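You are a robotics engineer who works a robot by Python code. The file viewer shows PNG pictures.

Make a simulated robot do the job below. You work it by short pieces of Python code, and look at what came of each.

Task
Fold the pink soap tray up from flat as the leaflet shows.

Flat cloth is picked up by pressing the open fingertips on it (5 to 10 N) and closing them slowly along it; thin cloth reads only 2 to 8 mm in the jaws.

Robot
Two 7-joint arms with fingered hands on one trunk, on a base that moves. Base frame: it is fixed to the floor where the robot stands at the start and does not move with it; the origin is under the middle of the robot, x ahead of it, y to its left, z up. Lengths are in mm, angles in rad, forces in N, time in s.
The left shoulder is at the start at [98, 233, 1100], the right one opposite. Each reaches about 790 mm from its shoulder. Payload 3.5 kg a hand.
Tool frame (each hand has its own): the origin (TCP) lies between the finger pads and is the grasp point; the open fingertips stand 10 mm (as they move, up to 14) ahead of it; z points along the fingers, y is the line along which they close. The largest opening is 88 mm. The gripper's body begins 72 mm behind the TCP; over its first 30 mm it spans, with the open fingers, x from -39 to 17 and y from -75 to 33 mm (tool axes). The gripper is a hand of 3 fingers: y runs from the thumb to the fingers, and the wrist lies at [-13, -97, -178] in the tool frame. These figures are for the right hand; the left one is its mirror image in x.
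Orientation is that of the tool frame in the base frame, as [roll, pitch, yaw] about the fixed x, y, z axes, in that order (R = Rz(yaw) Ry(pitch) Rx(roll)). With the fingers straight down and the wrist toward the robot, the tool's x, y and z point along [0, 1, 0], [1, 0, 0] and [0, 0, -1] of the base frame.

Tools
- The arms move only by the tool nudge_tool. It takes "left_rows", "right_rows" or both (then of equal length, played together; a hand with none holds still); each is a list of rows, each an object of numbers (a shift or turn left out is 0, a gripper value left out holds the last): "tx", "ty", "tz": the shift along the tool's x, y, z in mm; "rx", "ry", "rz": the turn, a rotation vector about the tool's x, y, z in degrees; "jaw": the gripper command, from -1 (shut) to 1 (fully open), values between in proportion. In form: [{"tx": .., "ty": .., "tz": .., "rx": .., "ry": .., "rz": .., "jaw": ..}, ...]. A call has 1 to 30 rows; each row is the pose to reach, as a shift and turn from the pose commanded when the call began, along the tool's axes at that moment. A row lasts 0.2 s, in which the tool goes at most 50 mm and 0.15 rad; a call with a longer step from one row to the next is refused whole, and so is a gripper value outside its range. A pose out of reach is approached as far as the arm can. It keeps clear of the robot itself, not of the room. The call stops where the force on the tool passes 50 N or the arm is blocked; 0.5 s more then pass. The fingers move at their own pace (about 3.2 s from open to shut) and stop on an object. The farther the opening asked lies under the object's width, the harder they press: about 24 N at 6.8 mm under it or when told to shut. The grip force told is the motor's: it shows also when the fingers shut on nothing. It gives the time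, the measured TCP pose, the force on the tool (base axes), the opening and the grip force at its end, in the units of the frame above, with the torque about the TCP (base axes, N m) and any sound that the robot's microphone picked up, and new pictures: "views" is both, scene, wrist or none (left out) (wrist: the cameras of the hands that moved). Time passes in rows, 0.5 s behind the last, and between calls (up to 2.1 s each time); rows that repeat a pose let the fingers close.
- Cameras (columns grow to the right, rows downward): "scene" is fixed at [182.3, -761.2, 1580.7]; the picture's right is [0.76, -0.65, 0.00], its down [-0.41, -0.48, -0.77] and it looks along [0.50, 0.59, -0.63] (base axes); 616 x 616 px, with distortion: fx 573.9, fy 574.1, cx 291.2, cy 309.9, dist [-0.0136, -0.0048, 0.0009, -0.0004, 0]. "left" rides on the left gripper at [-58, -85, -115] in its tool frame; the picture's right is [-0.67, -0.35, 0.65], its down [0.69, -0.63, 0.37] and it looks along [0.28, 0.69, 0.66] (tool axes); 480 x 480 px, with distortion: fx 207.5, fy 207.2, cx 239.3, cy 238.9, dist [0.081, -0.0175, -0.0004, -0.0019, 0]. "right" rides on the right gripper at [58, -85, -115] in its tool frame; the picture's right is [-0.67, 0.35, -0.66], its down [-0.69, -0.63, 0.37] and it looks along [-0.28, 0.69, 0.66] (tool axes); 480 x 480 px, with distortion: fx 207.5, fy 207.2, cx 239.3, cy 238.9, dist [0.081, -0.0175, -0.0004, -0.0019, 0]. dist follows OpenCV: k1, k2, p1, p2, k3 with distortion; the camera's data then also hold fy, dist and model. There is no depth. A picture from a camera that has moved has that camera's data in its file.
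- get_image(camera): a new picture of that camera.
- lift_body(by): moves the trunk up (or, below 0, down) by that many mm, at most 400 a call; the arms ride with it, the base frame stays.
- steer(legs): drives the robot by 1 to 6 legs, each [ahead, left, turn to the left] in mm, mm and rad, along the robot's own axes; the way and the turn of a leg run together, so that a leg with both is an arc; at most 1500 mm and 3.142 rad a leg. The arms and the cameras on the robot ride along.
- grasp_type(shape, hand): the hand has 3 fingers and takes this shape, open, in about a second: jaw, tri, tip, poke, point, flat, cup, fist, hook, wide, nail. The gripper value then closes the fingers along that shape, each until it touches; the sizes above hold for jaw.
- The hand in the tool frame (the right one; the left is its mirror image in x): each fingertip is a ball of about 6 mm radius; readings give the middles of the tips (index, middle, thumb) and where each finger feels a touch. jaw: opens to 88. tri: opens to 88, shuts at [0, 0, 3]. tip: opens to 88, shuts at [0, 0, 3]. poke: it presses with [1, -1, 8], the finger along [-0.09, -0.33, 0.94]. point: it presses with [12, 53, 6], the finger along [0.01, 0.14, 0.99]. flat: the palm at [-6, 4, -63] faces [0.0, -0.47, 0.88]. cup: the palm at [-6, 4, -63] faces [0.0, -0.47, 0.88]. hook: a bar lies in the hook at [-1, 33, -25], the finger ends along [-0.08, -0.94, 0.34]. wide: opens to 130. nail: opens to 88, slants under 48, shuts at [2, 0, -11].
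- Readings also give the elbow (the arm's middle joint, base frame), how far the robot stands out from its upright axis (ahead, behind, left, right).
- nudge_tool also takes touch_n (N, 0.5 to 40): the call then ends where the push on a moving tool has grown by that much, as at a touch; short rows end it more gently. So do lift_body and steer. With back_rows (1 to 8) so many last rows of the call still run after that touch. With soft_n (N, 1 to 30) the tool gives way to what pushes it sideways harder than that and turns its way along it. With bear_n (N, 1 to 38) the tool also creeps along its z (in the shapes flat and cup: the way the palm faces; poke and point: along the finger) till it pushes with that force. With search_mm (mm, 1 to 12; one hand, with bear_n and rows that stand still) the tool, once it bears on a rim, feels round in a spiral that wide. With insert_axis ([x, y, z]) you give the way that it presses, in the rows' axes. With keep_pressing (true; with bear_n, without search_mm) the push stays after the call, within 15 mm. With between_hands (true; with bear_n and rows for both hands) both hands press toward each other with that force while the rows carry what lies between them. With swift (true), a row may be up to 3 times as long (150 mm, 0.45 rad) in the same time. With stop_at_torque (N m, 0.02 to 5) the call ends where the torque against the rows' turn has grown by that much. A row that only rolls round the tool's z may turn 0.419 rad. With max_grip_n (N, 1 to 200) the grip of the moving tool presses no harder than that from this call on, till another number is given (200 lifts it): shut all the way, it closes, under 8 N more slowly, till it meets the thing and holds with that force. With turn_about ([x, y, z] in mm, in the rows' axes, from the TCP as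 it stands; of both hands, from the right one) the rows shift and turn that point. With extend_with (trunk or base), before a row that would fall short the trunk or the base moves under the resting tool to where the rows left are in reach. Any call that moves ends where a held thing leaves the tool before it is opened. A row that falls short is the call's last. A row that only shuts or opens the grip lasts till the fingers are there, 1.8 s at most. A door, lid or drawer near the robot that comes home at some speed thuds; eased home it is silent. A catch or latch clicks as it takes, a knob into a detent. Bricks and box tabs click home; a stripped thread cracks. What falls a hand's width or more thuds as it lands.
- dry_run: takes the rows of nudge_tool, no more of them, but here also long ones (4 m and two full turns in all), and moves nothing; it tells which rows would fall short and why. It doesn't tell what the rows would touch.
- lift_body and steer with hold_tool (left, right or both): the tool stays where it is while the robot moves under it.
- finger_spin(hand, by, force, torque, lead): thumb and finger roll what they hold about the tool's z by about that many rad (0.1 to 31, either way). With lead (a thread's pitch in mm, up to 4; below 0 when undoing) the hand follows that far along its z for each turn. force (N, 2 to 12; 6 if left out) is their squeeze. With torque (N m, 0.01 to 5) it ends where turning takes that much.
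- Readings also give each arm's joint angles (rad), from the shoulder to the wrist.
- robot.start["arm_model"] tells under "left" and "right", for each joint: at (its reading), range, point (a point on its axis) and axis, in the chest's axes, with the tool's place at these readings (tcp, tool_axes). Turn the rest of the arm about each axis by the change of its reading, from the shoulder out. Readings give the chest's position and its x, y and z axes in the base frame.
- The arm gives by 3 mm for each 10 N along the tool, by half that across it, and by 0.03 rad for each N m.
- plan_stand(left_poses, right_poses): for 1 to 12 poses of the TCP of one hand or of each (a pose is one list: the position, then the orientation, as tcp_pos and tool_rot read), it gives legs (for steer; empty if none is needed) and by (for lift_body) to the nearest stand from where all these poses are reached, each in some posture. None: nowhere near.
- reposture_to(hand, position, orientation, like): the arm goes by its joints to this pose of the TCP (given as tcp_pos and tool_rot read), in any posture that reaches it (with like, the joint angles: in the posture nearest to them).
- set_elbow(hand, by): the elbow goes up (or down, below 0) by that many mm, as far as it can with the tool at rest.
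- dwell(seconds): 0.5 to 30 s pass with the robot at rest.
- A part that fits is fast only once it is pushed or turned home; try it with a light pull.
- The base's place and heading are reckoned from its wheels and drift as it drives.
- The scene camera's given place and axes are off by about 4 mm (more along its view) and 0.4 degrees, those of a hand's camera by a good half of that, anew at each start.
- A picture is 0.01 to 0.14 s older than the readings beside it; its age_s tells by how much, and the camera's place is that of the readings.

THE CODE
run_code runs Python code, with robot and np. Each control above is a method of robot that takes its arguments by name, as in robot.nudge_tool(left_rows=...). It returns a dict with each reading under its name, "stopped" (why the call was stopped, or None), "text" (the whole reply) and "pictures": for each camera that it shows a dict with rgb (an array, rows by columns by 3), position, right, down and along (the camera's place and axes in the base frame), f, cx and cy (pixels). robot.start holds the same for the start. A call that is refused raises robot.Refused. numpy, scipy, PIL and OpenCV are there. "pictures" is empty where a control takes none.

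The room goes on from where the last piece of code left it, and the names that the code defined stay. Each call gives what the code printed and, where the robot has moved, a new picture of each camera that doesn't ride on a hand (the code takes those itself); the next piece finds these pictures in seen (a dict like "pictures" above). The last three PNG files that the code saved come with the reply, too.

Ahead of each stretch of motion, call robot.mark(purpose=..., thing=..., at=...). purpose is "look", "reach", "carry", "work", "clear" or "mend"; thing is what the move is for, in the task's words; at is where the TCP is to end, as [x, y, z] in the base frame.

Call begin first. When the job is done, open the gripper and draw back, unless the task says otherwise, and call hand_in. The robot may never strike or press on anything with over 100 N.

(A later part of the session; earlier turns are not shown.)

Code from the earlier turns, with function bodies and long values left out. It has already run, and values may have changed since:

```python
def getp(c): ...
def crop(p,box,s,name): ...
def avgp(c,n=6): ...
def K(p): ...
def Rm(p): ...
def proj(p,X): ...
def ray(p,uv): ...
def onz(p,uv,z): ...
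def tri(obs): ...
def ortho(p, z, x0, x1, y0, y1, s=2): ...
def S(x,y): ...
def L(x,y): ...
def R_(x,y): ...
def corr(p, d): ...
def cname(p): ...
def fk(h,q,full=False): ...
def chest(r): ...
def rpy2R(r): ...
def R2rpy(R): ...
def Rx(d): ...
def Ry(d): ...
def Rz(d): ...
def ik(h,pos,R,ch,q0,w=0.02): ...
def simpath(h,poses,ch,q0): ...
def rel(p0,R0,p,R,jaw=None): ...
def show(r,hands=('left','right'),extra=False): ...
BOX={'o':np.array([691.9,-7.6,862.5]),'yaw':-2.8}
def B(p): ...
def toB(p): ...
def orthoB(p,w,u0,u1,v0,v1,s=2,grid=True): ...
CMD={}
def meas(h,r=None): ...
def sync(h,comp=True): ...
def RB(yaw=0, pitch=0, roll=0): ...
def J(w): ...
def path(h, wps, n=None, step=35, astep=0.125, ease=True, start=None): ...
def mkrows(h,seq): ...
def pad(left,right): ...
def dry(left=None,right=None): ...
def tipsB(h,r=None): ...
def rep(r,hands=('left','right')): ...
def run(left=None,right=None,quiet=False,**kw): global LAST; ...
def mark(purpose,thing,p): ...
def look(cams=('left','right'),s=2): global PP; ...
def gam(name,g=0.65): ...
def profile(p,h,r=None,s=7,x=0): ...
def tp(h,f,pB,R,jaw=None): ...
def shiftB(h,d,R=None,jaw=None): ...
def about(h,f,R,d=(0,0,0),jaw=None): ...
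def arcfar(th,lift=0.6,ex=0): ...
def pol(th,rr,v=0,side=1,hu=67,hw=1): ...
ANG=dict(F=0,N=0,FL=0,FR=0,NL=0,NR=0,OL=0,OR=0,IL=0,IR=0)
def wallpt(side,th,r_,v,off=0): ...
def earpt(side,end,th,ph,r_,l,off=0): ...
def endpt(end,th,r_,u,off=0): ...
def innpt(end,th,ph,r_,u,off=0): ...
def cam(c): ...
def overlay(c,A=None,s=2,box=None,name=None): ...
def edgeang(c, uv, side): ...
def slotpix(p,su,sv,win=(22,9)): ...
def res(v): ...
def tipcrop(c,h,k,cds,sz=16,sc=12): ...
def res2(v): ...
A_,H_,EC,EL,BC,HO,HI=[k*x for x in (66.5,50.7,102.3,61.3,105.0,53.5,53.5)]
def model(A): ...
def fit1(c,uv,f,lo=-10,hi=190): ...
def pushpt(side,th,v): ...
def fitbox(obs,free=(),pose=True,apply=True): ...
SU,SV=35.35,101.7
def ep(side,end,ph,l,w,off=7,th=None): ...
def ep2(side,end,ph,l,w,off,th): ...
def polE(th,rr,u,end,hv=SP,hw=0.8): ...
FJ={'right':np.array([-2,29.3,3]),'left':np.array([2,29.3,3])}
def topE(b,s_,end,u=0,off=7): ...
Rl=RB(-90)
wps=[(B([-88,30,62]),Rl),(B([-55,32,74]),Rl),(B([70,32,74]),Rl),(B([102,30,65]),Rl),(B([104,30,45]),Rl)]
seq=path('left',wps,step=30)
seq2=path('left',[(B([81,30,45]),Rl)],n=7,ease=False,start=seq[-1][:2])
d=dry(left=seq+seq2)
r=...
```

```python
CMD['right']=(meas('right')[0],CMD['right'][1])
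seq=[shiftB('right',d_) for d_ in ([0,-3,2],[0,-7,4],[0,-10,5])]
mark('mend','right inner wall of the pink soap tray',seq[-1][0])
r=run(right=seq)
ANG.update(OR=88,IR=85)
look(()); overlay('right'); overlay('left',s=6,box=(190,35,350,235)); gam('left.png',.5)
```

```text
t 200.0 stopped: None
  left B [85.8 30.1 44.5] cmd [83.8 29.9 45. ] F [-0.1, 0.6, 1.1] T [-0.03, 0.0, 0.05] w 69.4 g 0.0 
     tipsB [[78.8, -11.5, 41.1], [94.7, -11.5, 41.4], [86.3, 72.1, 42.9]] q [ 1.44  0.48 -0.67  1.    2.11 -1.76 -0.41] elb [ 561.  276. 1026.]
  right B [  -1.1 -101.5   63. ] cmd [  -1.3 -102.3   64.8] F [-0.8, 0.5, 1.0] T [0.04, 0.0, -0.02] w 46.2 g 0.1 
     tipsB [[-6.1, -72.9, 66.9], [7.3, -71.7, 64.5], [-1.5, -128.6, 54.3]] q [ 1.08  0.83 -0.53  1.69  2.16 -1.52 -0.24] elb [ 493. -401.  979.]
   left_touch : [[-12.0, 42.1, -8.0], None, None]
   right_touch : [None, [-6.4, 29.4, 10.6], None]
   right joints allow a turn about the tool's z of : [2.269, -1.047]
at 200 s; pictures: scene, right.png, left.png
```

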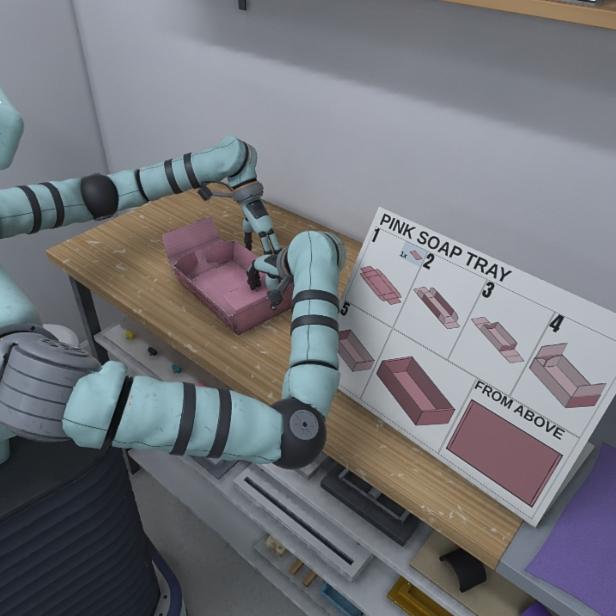

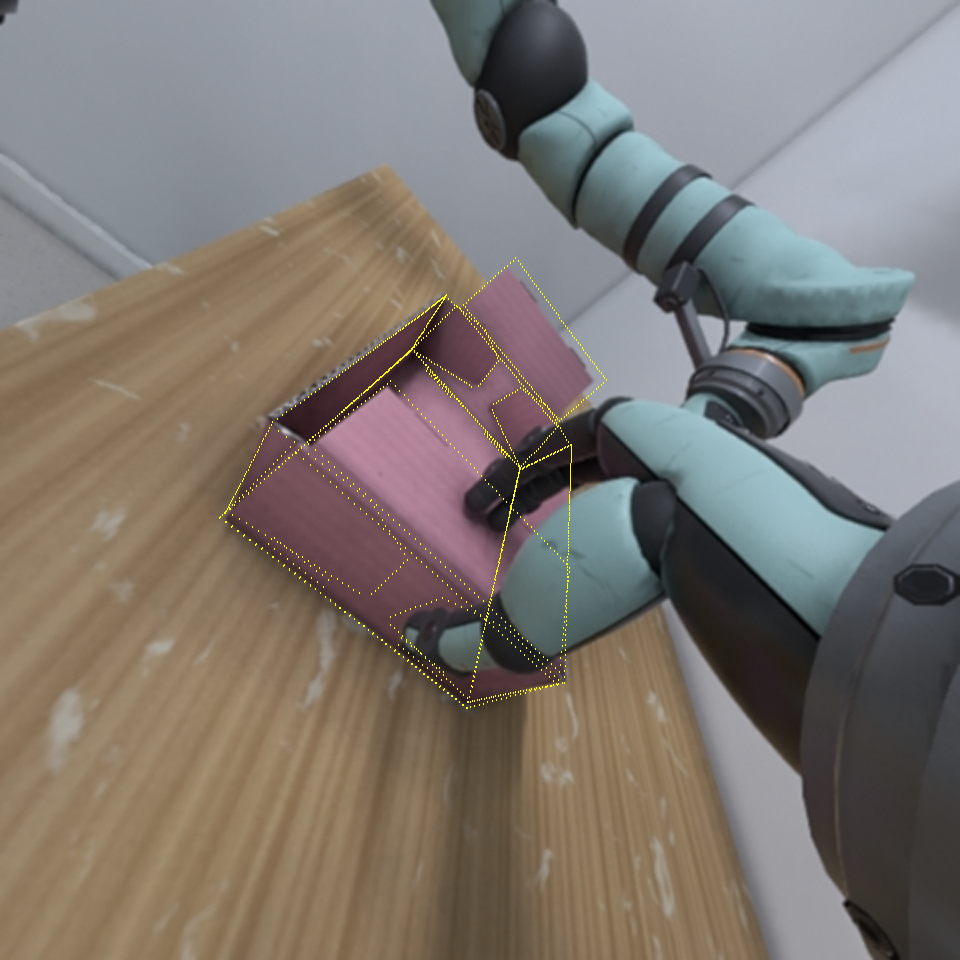

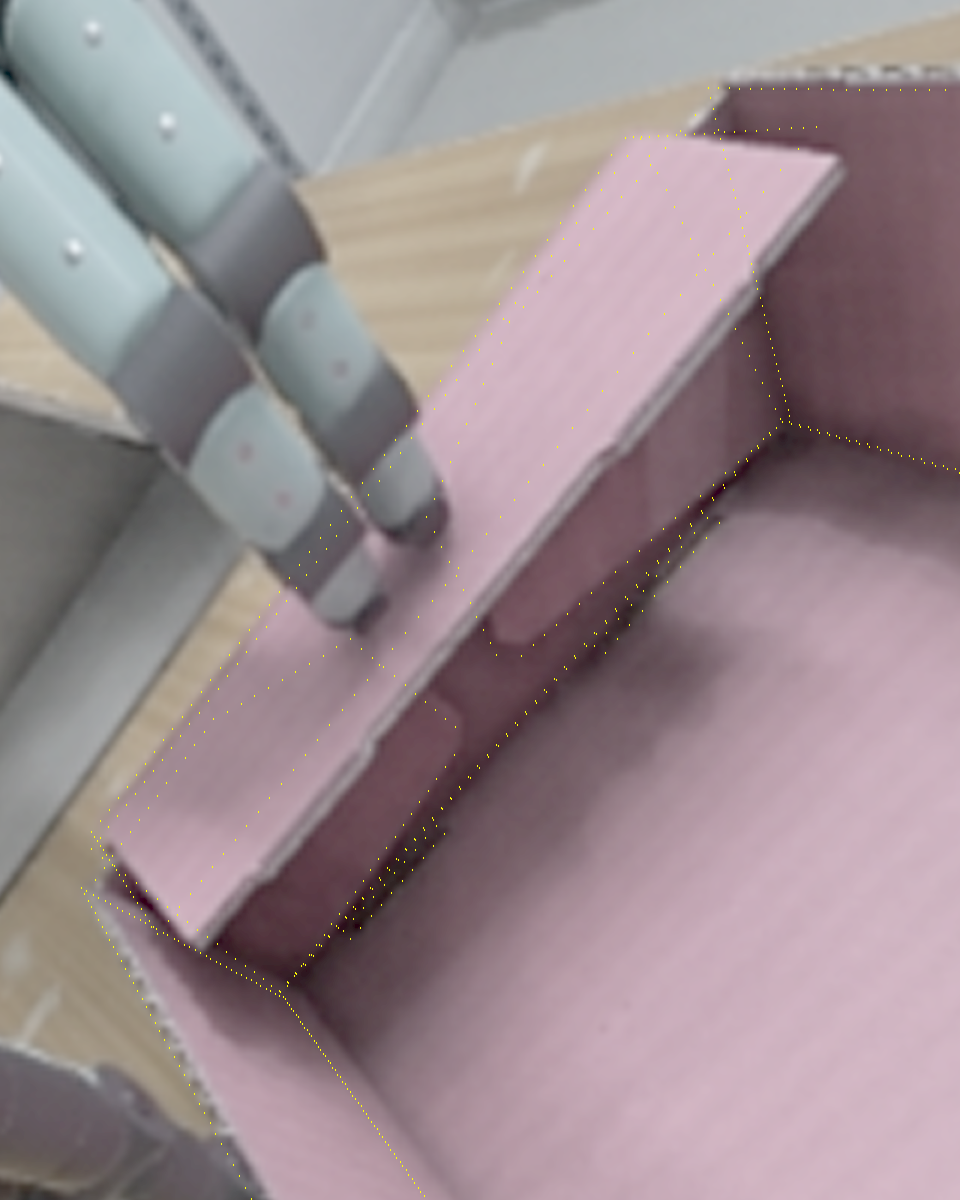

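```python
print(BOX, ANG, FJ)
look(('left','right','scene'))
```

```text
{'o': array([701.59286291,   8.98017573, 860.        ]), 'yaw': np.float64(-2.1254185765813953)} {'F': np.float64(83.1885596686155), 'N': np.float64(80.06728391249108), 'FL': 65, 'FR': 90, 'NL': 72, 'NR': 90, 'OL': np.float64(49.61802390085803), 'OR': 88, 'IL': np.float64(27.028004537988018), 'IR': 85} {'right': array([-2. , 29.3,  3. ]), 'left': array([ 2. , 29.3,  3. ])}
at 200 s; pictures: left.png, right.png, scene.png
```

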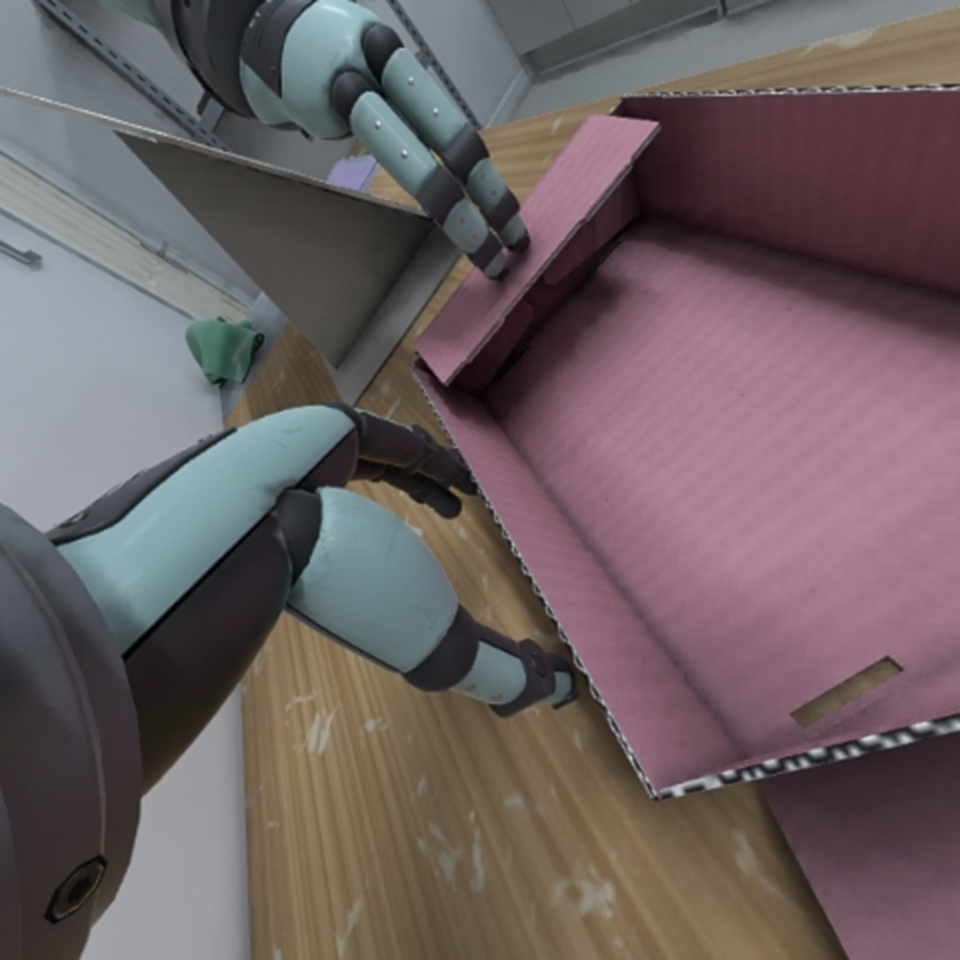

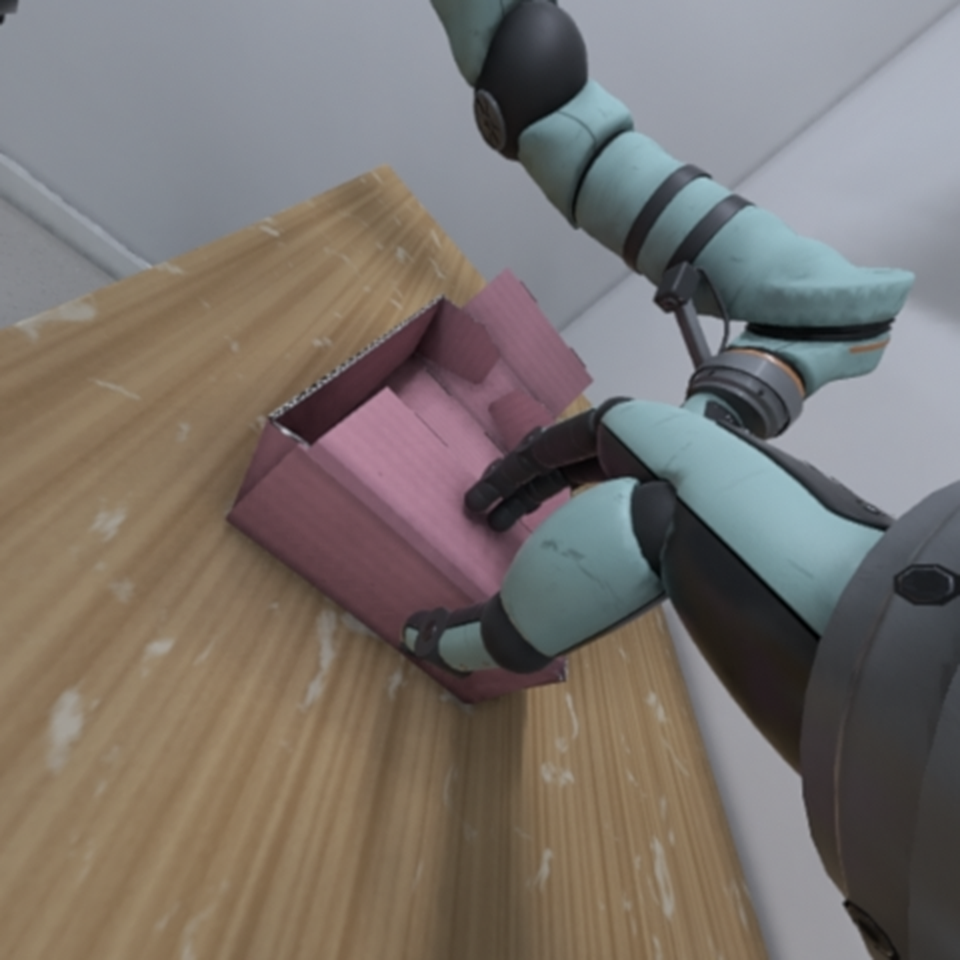

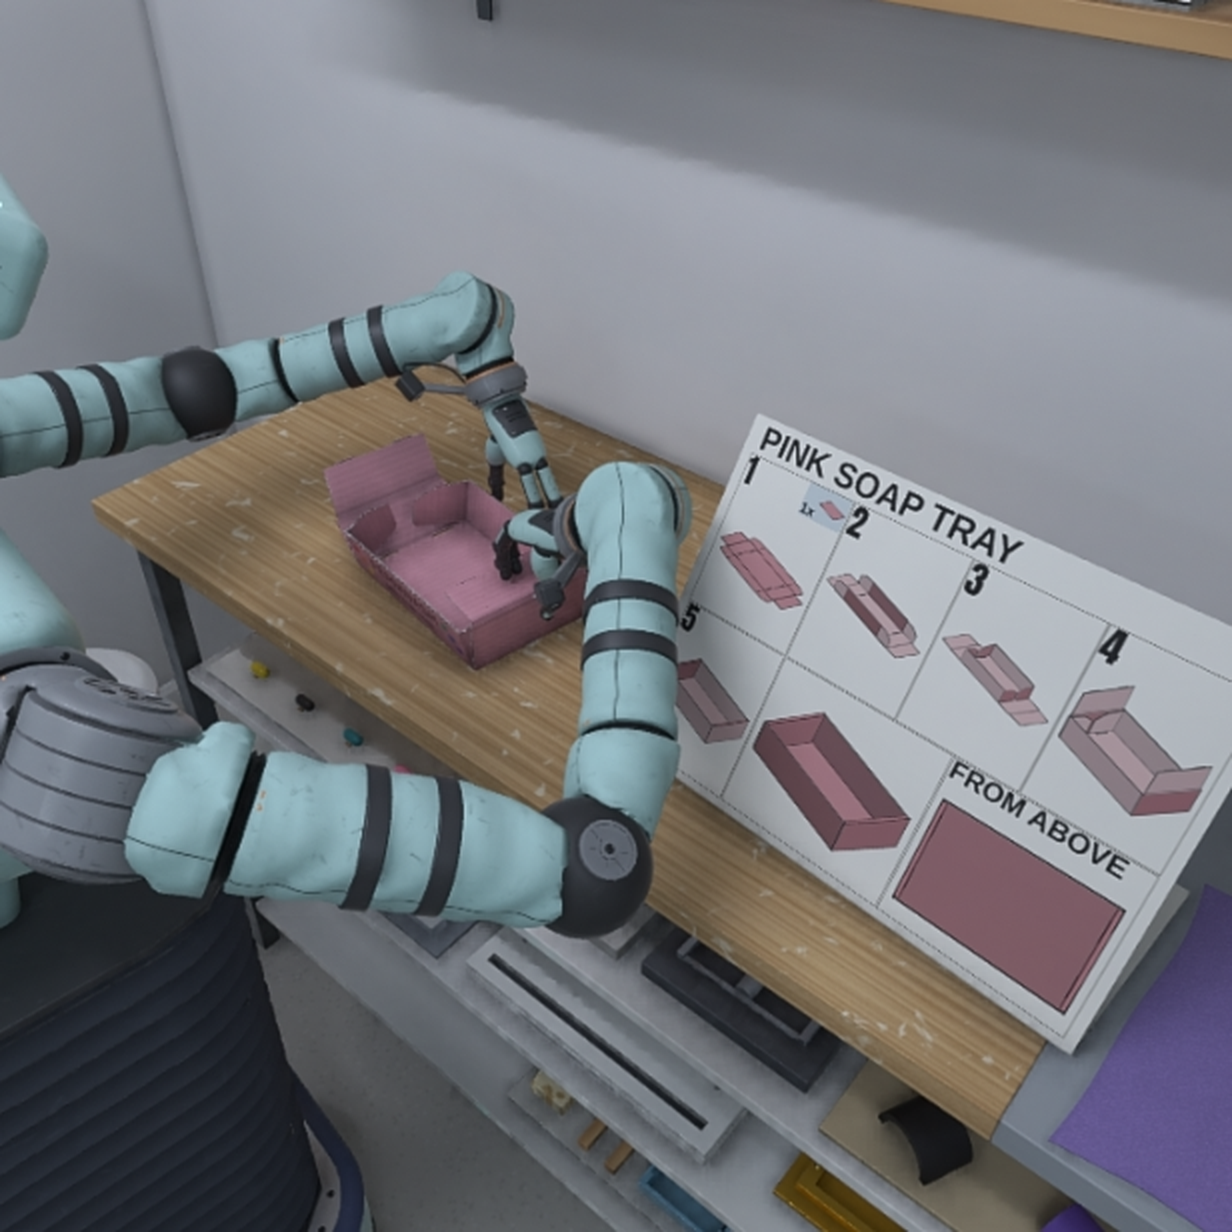

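```python
def FO(h,op): return np.array([-2. if h=='right' else 2., op/2+6.3, 3.])
def rollpose(h,end,d,w,op,pitch,u=0):
    return tp(h,FO(h,op),[u,end*(BC-d),w],RB(-90*end,pitch),J(op))
seq=[(35,62,46,11),(36,58,43,11),(37,54,43,10.5),(38,50,40,10),(39,46,40,9.5),(39.5,42,37,9),(39.5,40,37,9)]
rows=[rollpose('right',-1,*s) for s in seq]
print([toB(p[0]).round(1).tolist() for p in rows], toB(CMD['right'][0]))
print(dry(right=rows))
mark('work','right inner wall of the pink soap tray',rows[-1][0])
r=run(right=rows,touch_n=6)
look(('right',))
overlay('left',s=6,box=(190,35,350,235)); gam('left.png',.5)
```

```text
[[-2.0, -100.8, 59.4], [-2.0, -98.3, 55.6], [-2.0, -97.3, 51.9], [-2.0, -94.9, 48.4], [-2.0, -93.9, 44.6], [-2.0, -91.9, 41.1], [-2.0, -91.9, 39.1]] [  -1.27094407 -102.29080377   64.8       ]
every row is in reach
t 201.7 stopped: stopped in row 6 (right hand): the force on the tool changed by as much as was asked; the commanded pose now lies on the row's line, as far along as the tool got
  left B [86.  30.2 44.3] cmd [83.8 29.9 45. ] F [0.0, 0.0, 0.3] T [0.0, 0.02, 0.05] w 69.0 g 0.0 
     tipsB [[80.4, -10.9, 41.7], [94.8, -11.4, 41.2], [86.6, 72.2, 42.7]] q [ 1.44  0.48 -0.67  1.    2.11 -1.76 -0.41] elb [ 562.  275. 1025.]
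  right B [ -0.6 -96.2  48.9] cmd [ -0.7 -96.2  48.1] F [0.3, 0.6, 2.9] T [0.06, 0.0, -0.04] w 35.9 g 5.6 
     tipsB [[-5.7, -73.3, 50.7], [8.1, -70.6, 51.1], [-0.6, -115.2, 42.7]] q [ 1.08  0.81 -0.55  1.68  2.14 -1.52 -0.26] elb [ 495. -397.  974.]
   right_touch : [[6.0, 23.3, 8.5], [-7.8, 24.6, 9.5], None]
   right joints allow a turn about the tool's z of : [2.269, -1.047]
   stopped in row 6 (right hand) : the force on the tool changed by as much as was asked; the commanded pose now lies on the row's line, as far along as the tool got
at 202 s; pictures: scene, right.png, left.png
```

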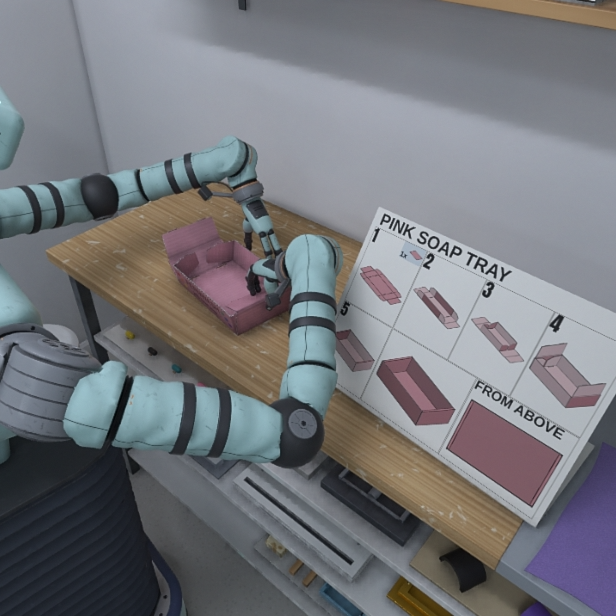

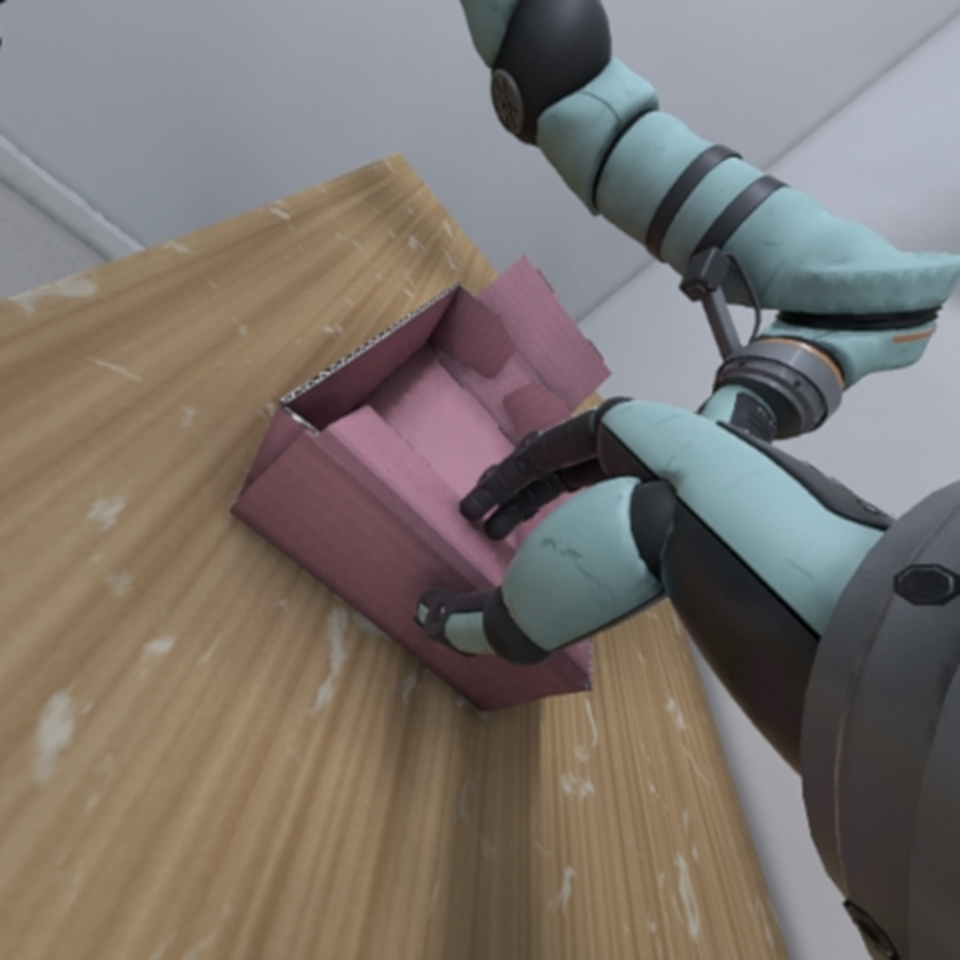

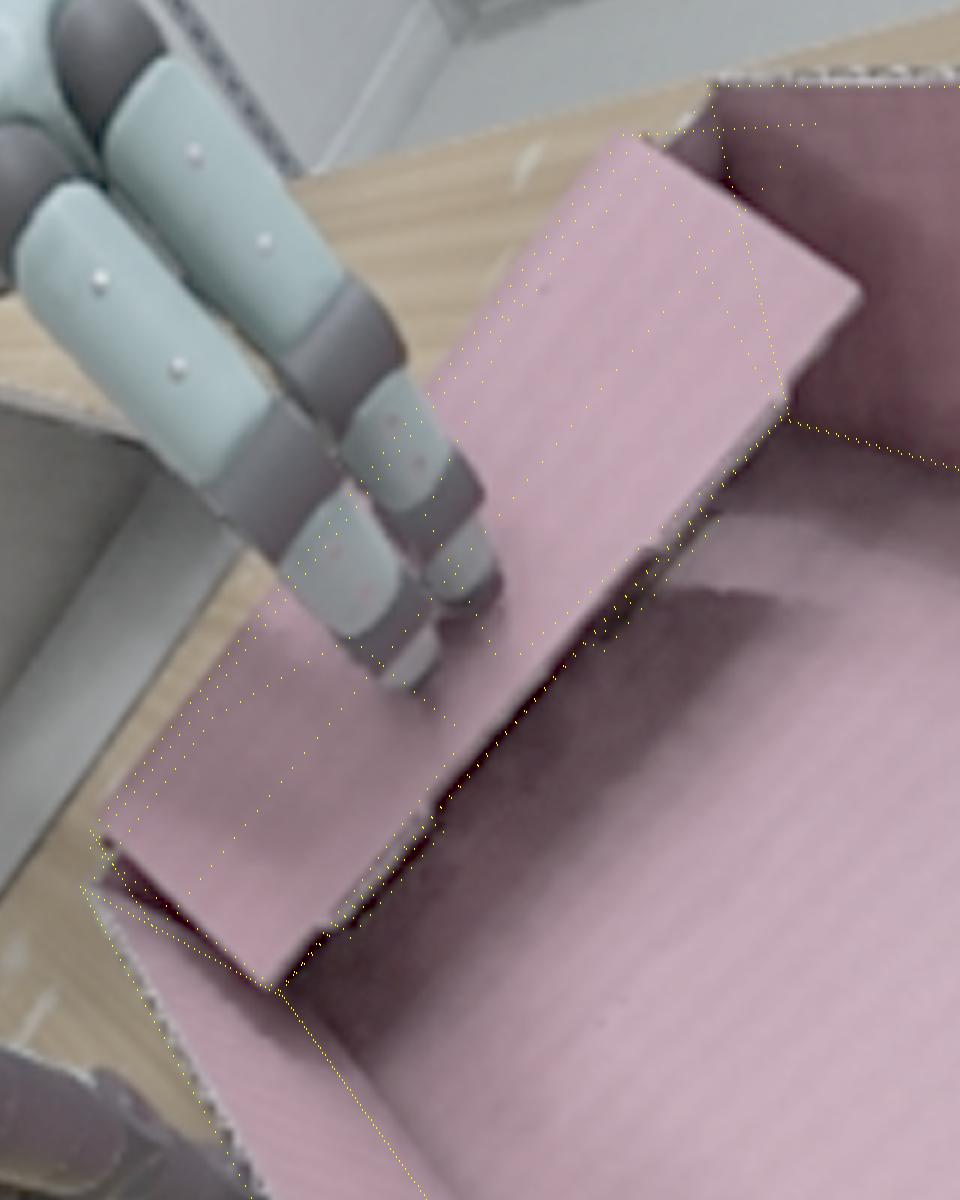

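```python
print(r['text'])
ANG['IR']=112
overlay('right',s=7,box=(105,185,235,300)); gam('right.png',.5)
crop(PP['scene'],(200,270,300,345),10,'scene.png'); gam('scene.png',.6)
```

```text
t: 201.7
left_tcp_pos: [788.7, 36.0, 904.3]
left_tool_rot: [-3.14, 0.0, -0.052]
left_force: [0.0, 0.0, 0.3]
left_torque: [0.0, 0.02, 0.05]
left_grip_width: 69.0
left_grasp_force: 0.0
left_shape: jaw
left_fingertips: [[-5.0, 41.2, 2.5], [9.4, 41.5, 3.0], [-0.1, -42.0, 1.7]]
left_joint angles: [1.44, 0.485, -0.67, 1.002, 2.108, -1.763, -0.407]
left_elbow: [561.8, 275.0, 1025.3]
right_tcp_pos: [697.4, -87.1, 908.9]
right_tool_rot: [2.942, 0.009, 3.106]
right_force: [0.3, 0.6, 2.9]
right_torque: [0.06, 0.0, -0.04]
right_grip_width: 35.9
right_grasp_force: 5.6
right_shape: jaw
right_fingertips: [[5.0, 22.8, 2.7], [-8.8, 25.5, 3.0], [0.1, -19.9, 2.3]]
right_touch: [[6.0, 23.3, 8.5], [-7.8, 24.6, 9.5], -]
right_joint angles: [1.079, 0.812, -0.546, 1.679, 2.138, -1.52, -0.255]
right_elbow: [494.6, -396.8, 974.3]
right joints allow a turn about the tool's z of: [2.269, -1.047]
trunk travel left (down, up): [-169.0, 285.0]
robot x, y, heading: [168.9, -3.1, -0.003]
stands out: [690.0, 242.0, 354.0, 475.0]
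chest position: [210.2, 0.1, 1088.0]
chest axes: [[0.976, -0.001, -0.2178], [0.0011, 1.0, 0.0003], [0.2178, -0.0005, 0.976]]
stopped in row 6 (right hand): the force on the tool changed by as much as was asked; the commanded pose now lies on the row's line, as far along as the tool got
at 202 s; pictures: right.png, scene.png
```

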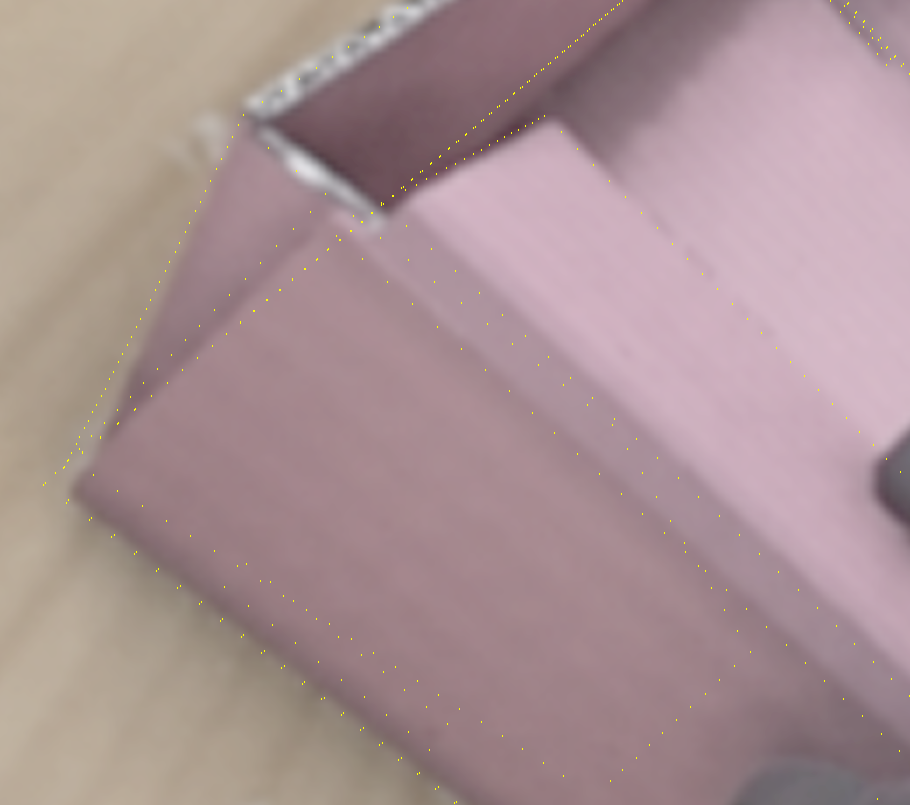

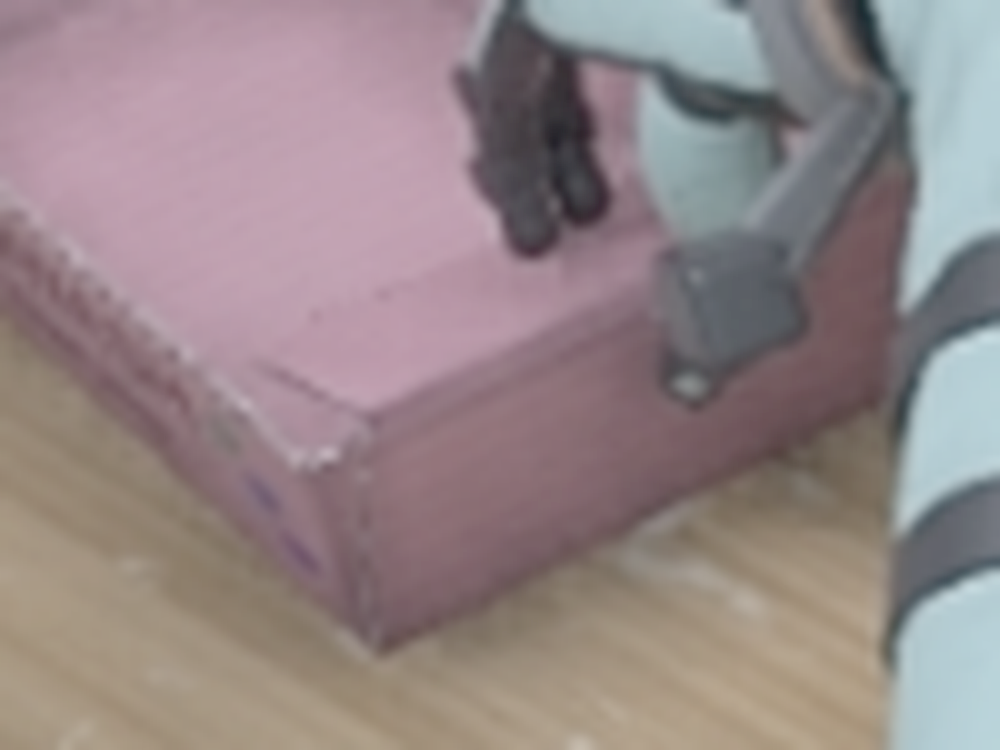

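```python
CMD['left']=(meas('left')[0],CMD['left'][1])
seq=[(35,47,37,10),(35.5,44,37,9.5),(35.5,41,37,9),(35,39,37,9)]
rows=[rollpose('right',-1,*s,u=1) for s in seq]
rows=[(p,R,None) for p,R,_ in rows]
print([toB(p[0]).round(1).tolist() for p in rows], toB(CMD['right'][0]))
mark('work','right inner wall of the pink soap tray',rows[-1][0])
r=run(right=rows,touch_n=13)
look(())
ANG['IR']=125
overlay('right',s=5,box=(85,175,275,365)); gam('right.png',.5)
overlay('left',s=6,box=(190,35,350,235)); gam('left.png',.5)
```

```text
[[-1.0, -96.4, 45.6], [-1.0, -95.9, 42.9], [-1.0, -95.9, 40.1], [-1.0, -96.4, 38.1]] [ -0.66480378 -96.18031881  48.06528472]
t 202.9 stopped: None
  left B [85.8 30.3 43.7] cmd [86.  30.2 44.3] F [0.4, 0.0, 0.5] T [0.0, 0.0, -0.01] w 69.0 g 0.0 
     tipsB [[80.2, -10.8, 41.1], [94.6, -11.3, 40.6], [86.4, 72.3, 42.1]] q [ 1.44  0.48 -0.67  1.    2.11 -1.76 -0.41] elb [ 562.  275. 1025.]
  right B [ -2.1 -97.2  44.2] cmd [ -1.  -96.4  38.1] F [2.3, 2.1, 14.3] T [0.34, -0.09, -0.04] w 37.7 g 0.0 
     tipsB [[-8.5, -71.9, 44.8], [6.7, -71.6, 45.9], [-1.5, -121.5, 37.4]] q [ 1.09  0.81 -0.57  1.67  2.13 -1.54 -0.25] elb [ 498. -395.  976.]
   right_touch : [[6.3, 22.3, 7.6], [-8.4, 23.0, 9.0], None]
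   right joints allow a turn about the tool's z of : [2.269, -1.222]
at 203 s; pictures: scene, right.png, left.png
```

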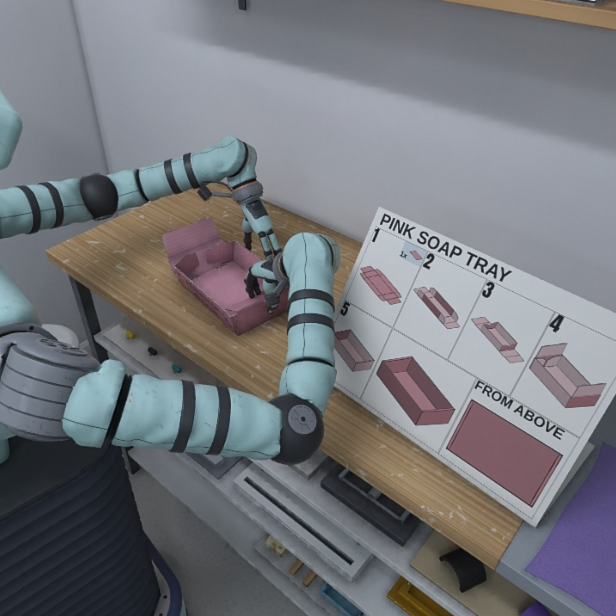

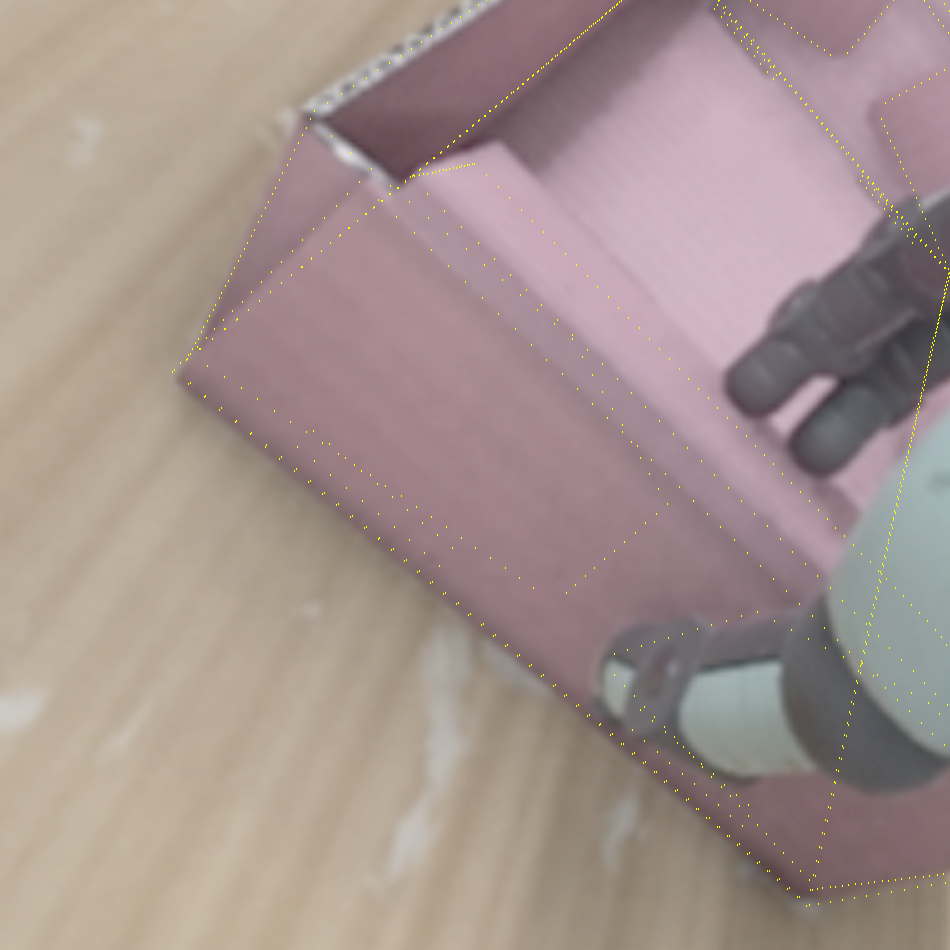

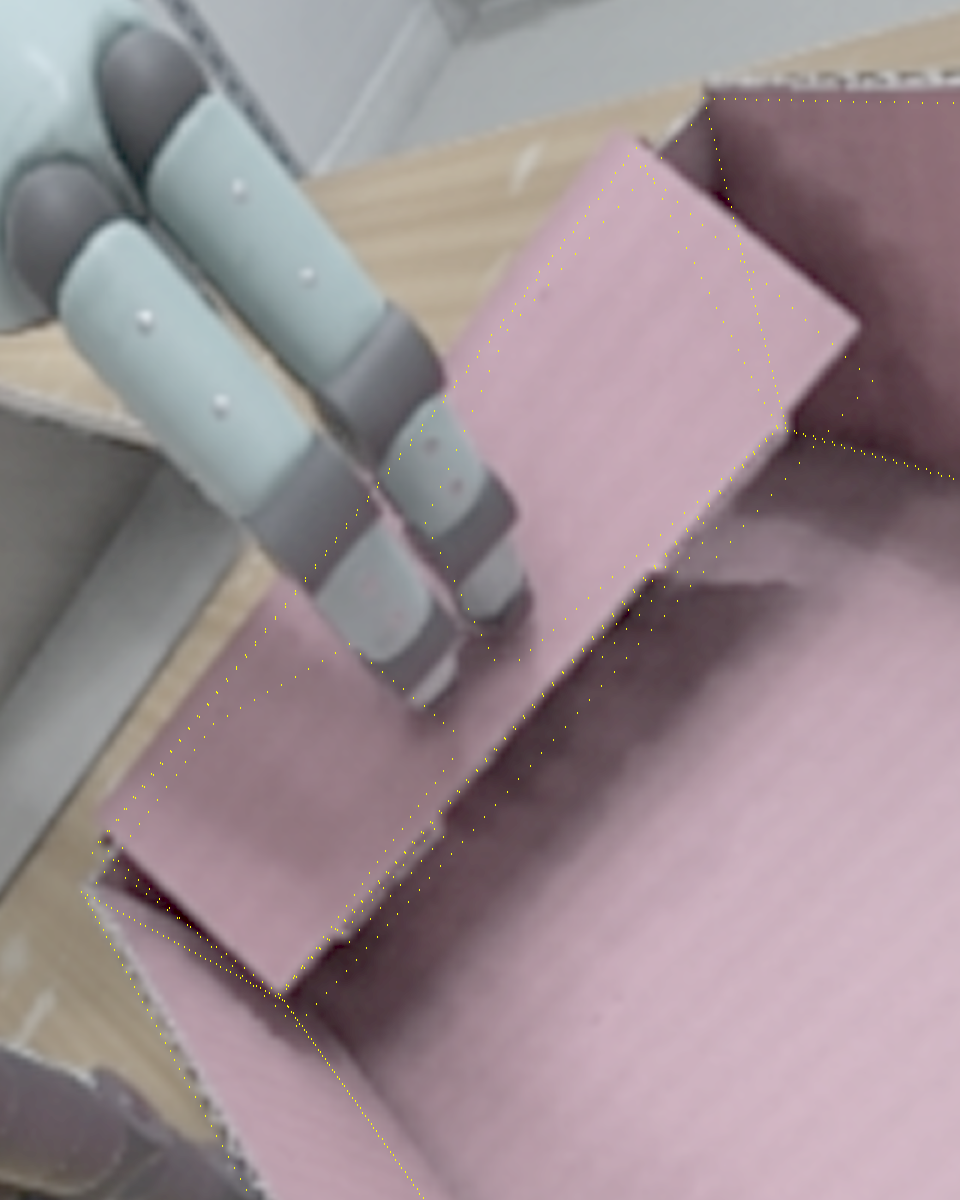

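```python
wl=[(B([90,34,72]),RB(-88),J(69)),(B([20,50,88]),RB(-52),J(34)),(B([-62,36,82]),RB(-8),J(34)),(B([-75,30,66]),RB(0),J(34)),(B([-74.3,30,41]),RB(0),J(34))]
rowsL=path('left',wl)
print(len(rowsL)); print(dry(left=rowsL))
for p,R,j in rowsL:
    print(toB(p).round(0), 'knuckle',toB(p+R@np.array([2,50,-55])).round(0),'cam',toB(p+R@np.array([-58,-85,-115])).round(0),'wrist',toB(p+R@np.array([13,-97,-178])).round(0))
p,R=meas('right'); print('right knuckle',toB(p+R@np.array([0,45,-55])).round(0),'cam',toB(p+R@np.array([58,-85,-115])).round(0))
```

```text
17
every row is in reach
[89. 32. 62.] knuckle [ 92. -18. 117.] cam [ 30. 117. 177.] wrist [101. 129. 240.]
[89. 36. 75.] knuckle [ 95. -13. 130.] cam [ 23. 115. 190.] wrist [ 92. 134. 253.]
[81. 40. 80.] knuckle [ 93.  -9. 135.] cam [  7. 111. 195.] wrist [ 74. 138. 258.]
[69. 44. 84.] knuckle [ 86.  -3. 139.] cam [-13. 107. 199.] wrist [ 51. 140. 262.]
[53. 47. 86.] knuckle [ 75.   2. 141.] cam [-34. 101. 201.] wrist [ 26. 141. 264.]
[37. 49. 87.] knuckle [ 64.   7. 142.] cam [-55.  93. 202.] wrist [ -0. 140. 265.]
[23. 50. 88.] knuckle [ 54.  11. 143.] cam [-74.  84. 203.] wrist [-24. 136. 266.]
[11. 50. 88.] knuckle [ 47.  14. 143.] cam [-89.  73. 203.] wrist [-45. 130. 266.]
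[-1. 48. 88.] knuckle [ 38.  17. 143.] cam [-103.   61.  203.] wrist [-65. 122. 266.]
[-12.  47.  87.] knuckle [ 30.  20. 142.] cam [-115.   48.  202.] wrist [-84. 113. 265.]
[-24.  45.  87.] knuckle [ 21.  22. 142.] cam [-127.   35.  202.] wrist [-103.  103.  265.]
[-36.  43.  86.] knuckle [ 11.  25. 141.] cam [-136.   22.  201.] wrist [-120.   92.  264.]
[-47.  40.  84.] knuckle [  2.  28. 139.] cam [-145.    8.  199.] wrist [-136.   80.  262.]
[-58.  37.  83.] knuckle [ -8.  30. 138.] cam [-152.   -5.  198.] wrist [-151.   67.  261.]
[-70.  33.  77.] knuckle [-20.  31. 132.] cam [-159.  -19.  192.] wrist [-166.   53.  255.]
[-75.  30.  58.] knuckle [-25.  32. 113.] cam [-160.  -28.  173.] wrist [-172.   43.  236.]
[-74.  30.  41.] knuckle [-24.  32.  96.] cam [-159.  -28.  156.] wrist [-171.   43.  219.]
right knuckle [ -4. -62. 106.] cam [ -60. -201.  143.]
at 203 s; pictures: scene
```

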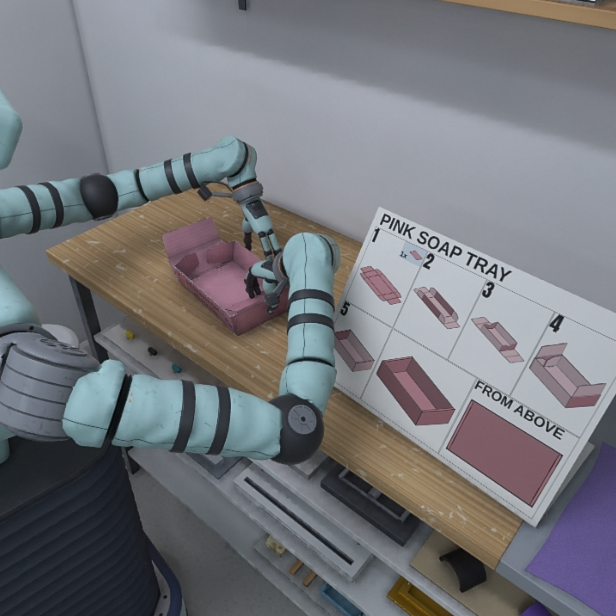

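```python
wl=[(B([90,33,72]),RB(-88),J(69)),(B([20,42,86]),RB(-52),J(26)),(B([-62,22,80]),RB(-8),J(26)),(B([-75,15,66]),RB(0),J(26)),(B([-74.3,15,41]),RB(0),J(26))]
rowsL=path('left',wl)
rowsR=path('right',[shiftB('right',(0,0,5.5))],n=3,ease=False)
mark('reach','near long wall of the pink soap tray',wl[-1][0])
r=run(left=rowsL,right=rowsR)
look(())
ANG['IR']=116
overlay('left',s=2); overlay('right',s=5,box=(85,115,275,365)); gam('right.png',.5)
```

```text
t 207.5 stopped: None
  left B [-76.   15.7  41.9] cmd [-74.3  15.   41. ] F [0.6, 0.3, 0.3] T [-0.01, 0.02, 0.01] w 24.6 g 0.0 
     tipsB [[-57.5, 10.4, 39.0], [-58.4, 24.9, 38.9], [-95.7, 16.2, 39.0]] q [ 1.58  0.74 -1.24  2.19  1.57 -2.07  2.39] elb [ 555.  330. 1078.]
  right B [ -2.6 -98.3  45.4] cmd [ -1.  -96.4  43.6] F [0.4, -0.5, 1.2] T [-0.01, -0.01, -0.01] w 38.4 g 0.0 
     tipsB [[-8.0, -73.0, 45.2], [6.1, -74.8, 46.6], [-1.4, -124.0, 40.2]] q [ 1.1   0.81 -0.58  1.67  2.13 -1.55 -0.24] elb [ 496. -395.  979.]
   right_touch : [None, [-6.0, 23.1, 10.5], None]
   left joints allow a turn about the tool's z of : [2.793, -0.524]
   right joints allow a turn about the tool's z of : [2.269, -1.047]
at 208 s; pictures: scene, left.png, right.png
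```

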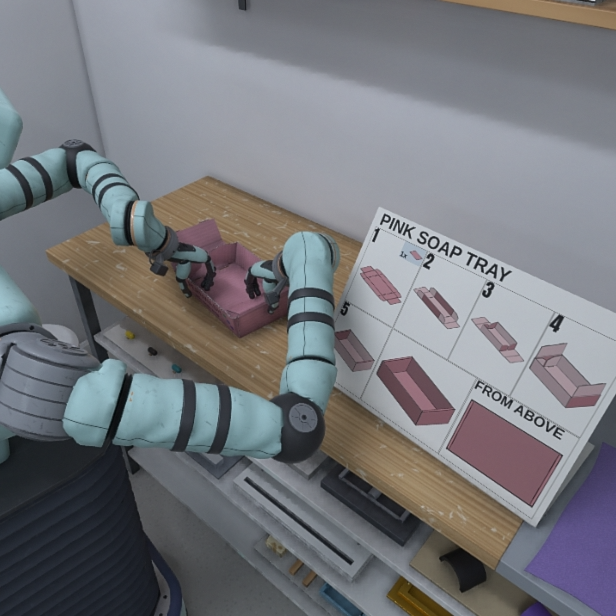

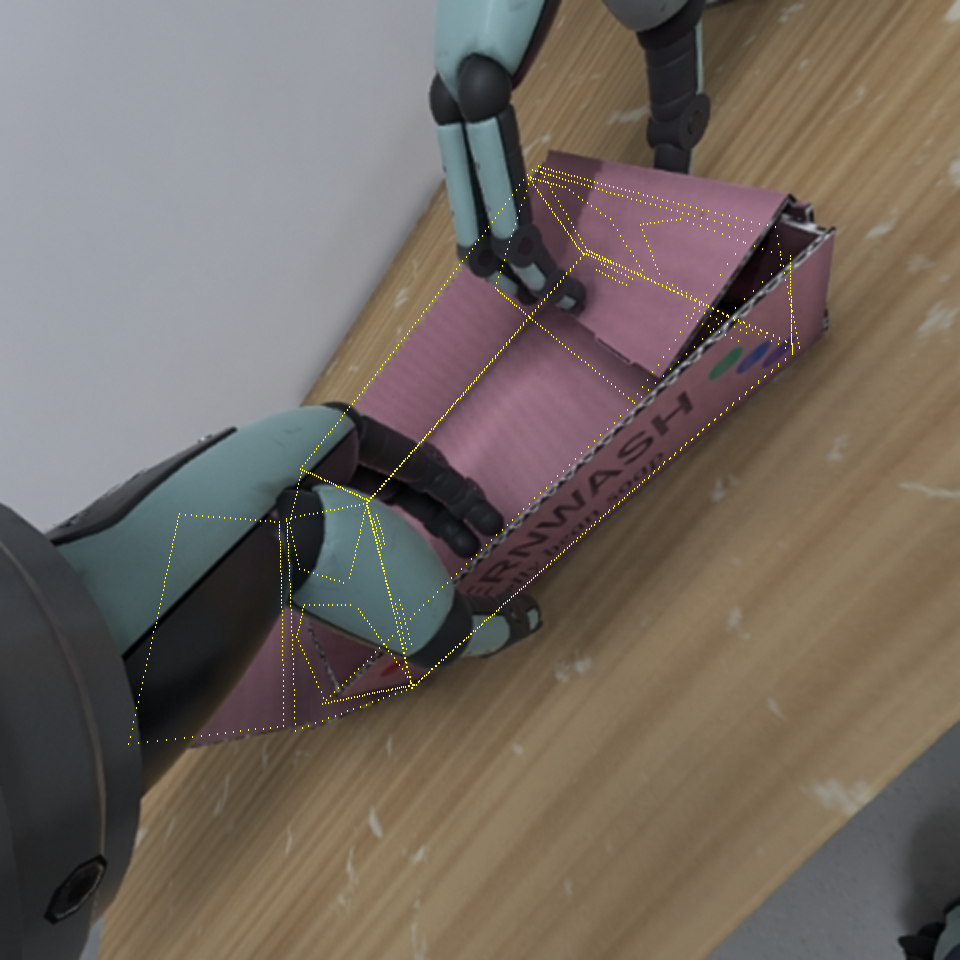

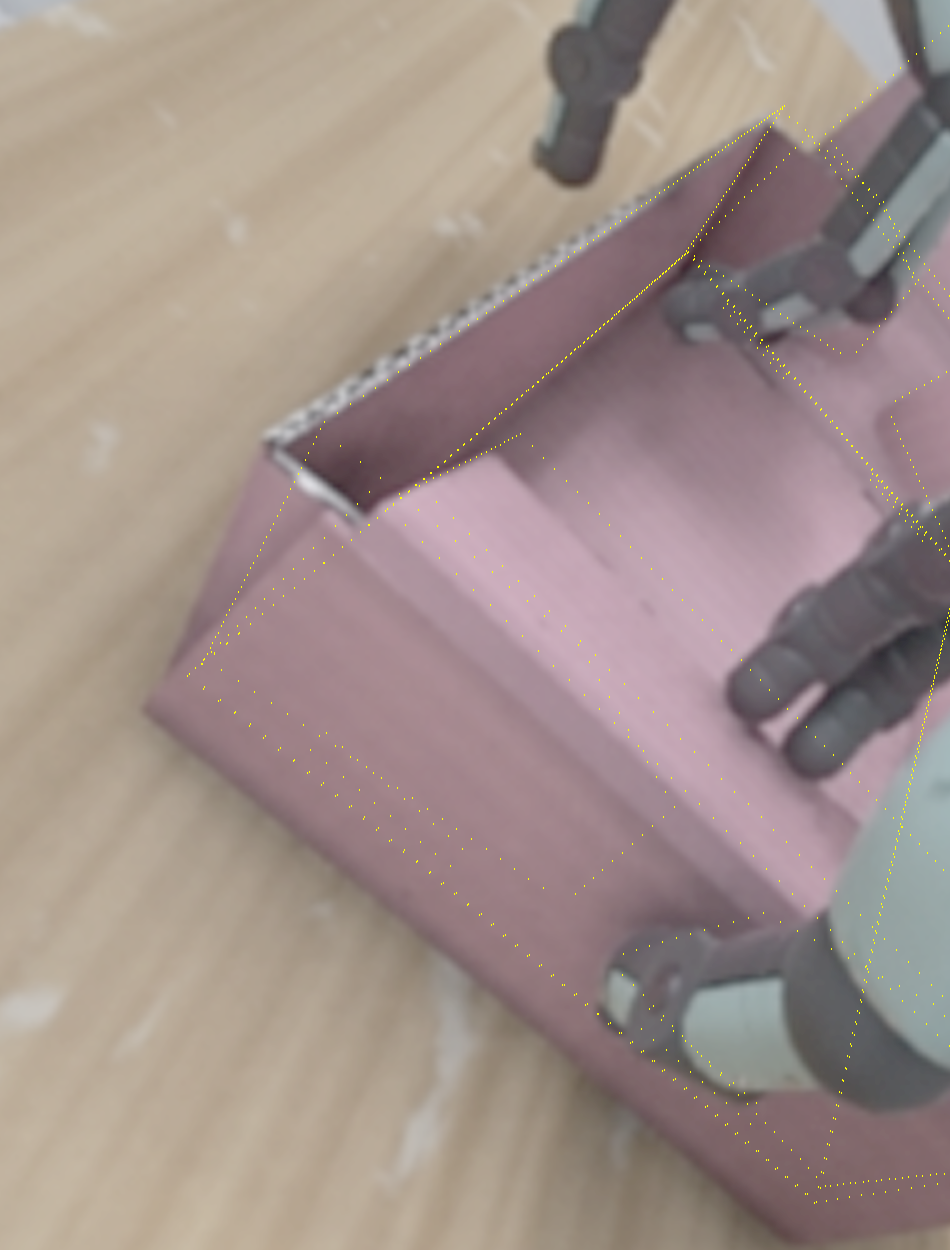

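```python
crop(PP['left'],(330,70,440,200),8,'left.png'); gam('left.png',.5)
crop(PP['right'],(0,0,480,480),2,'right.png')
overlay('scene',s=7,box=(155,210,305,345))
```

```text
at 208 s; pictures: left.png, right.png, scene.png
```

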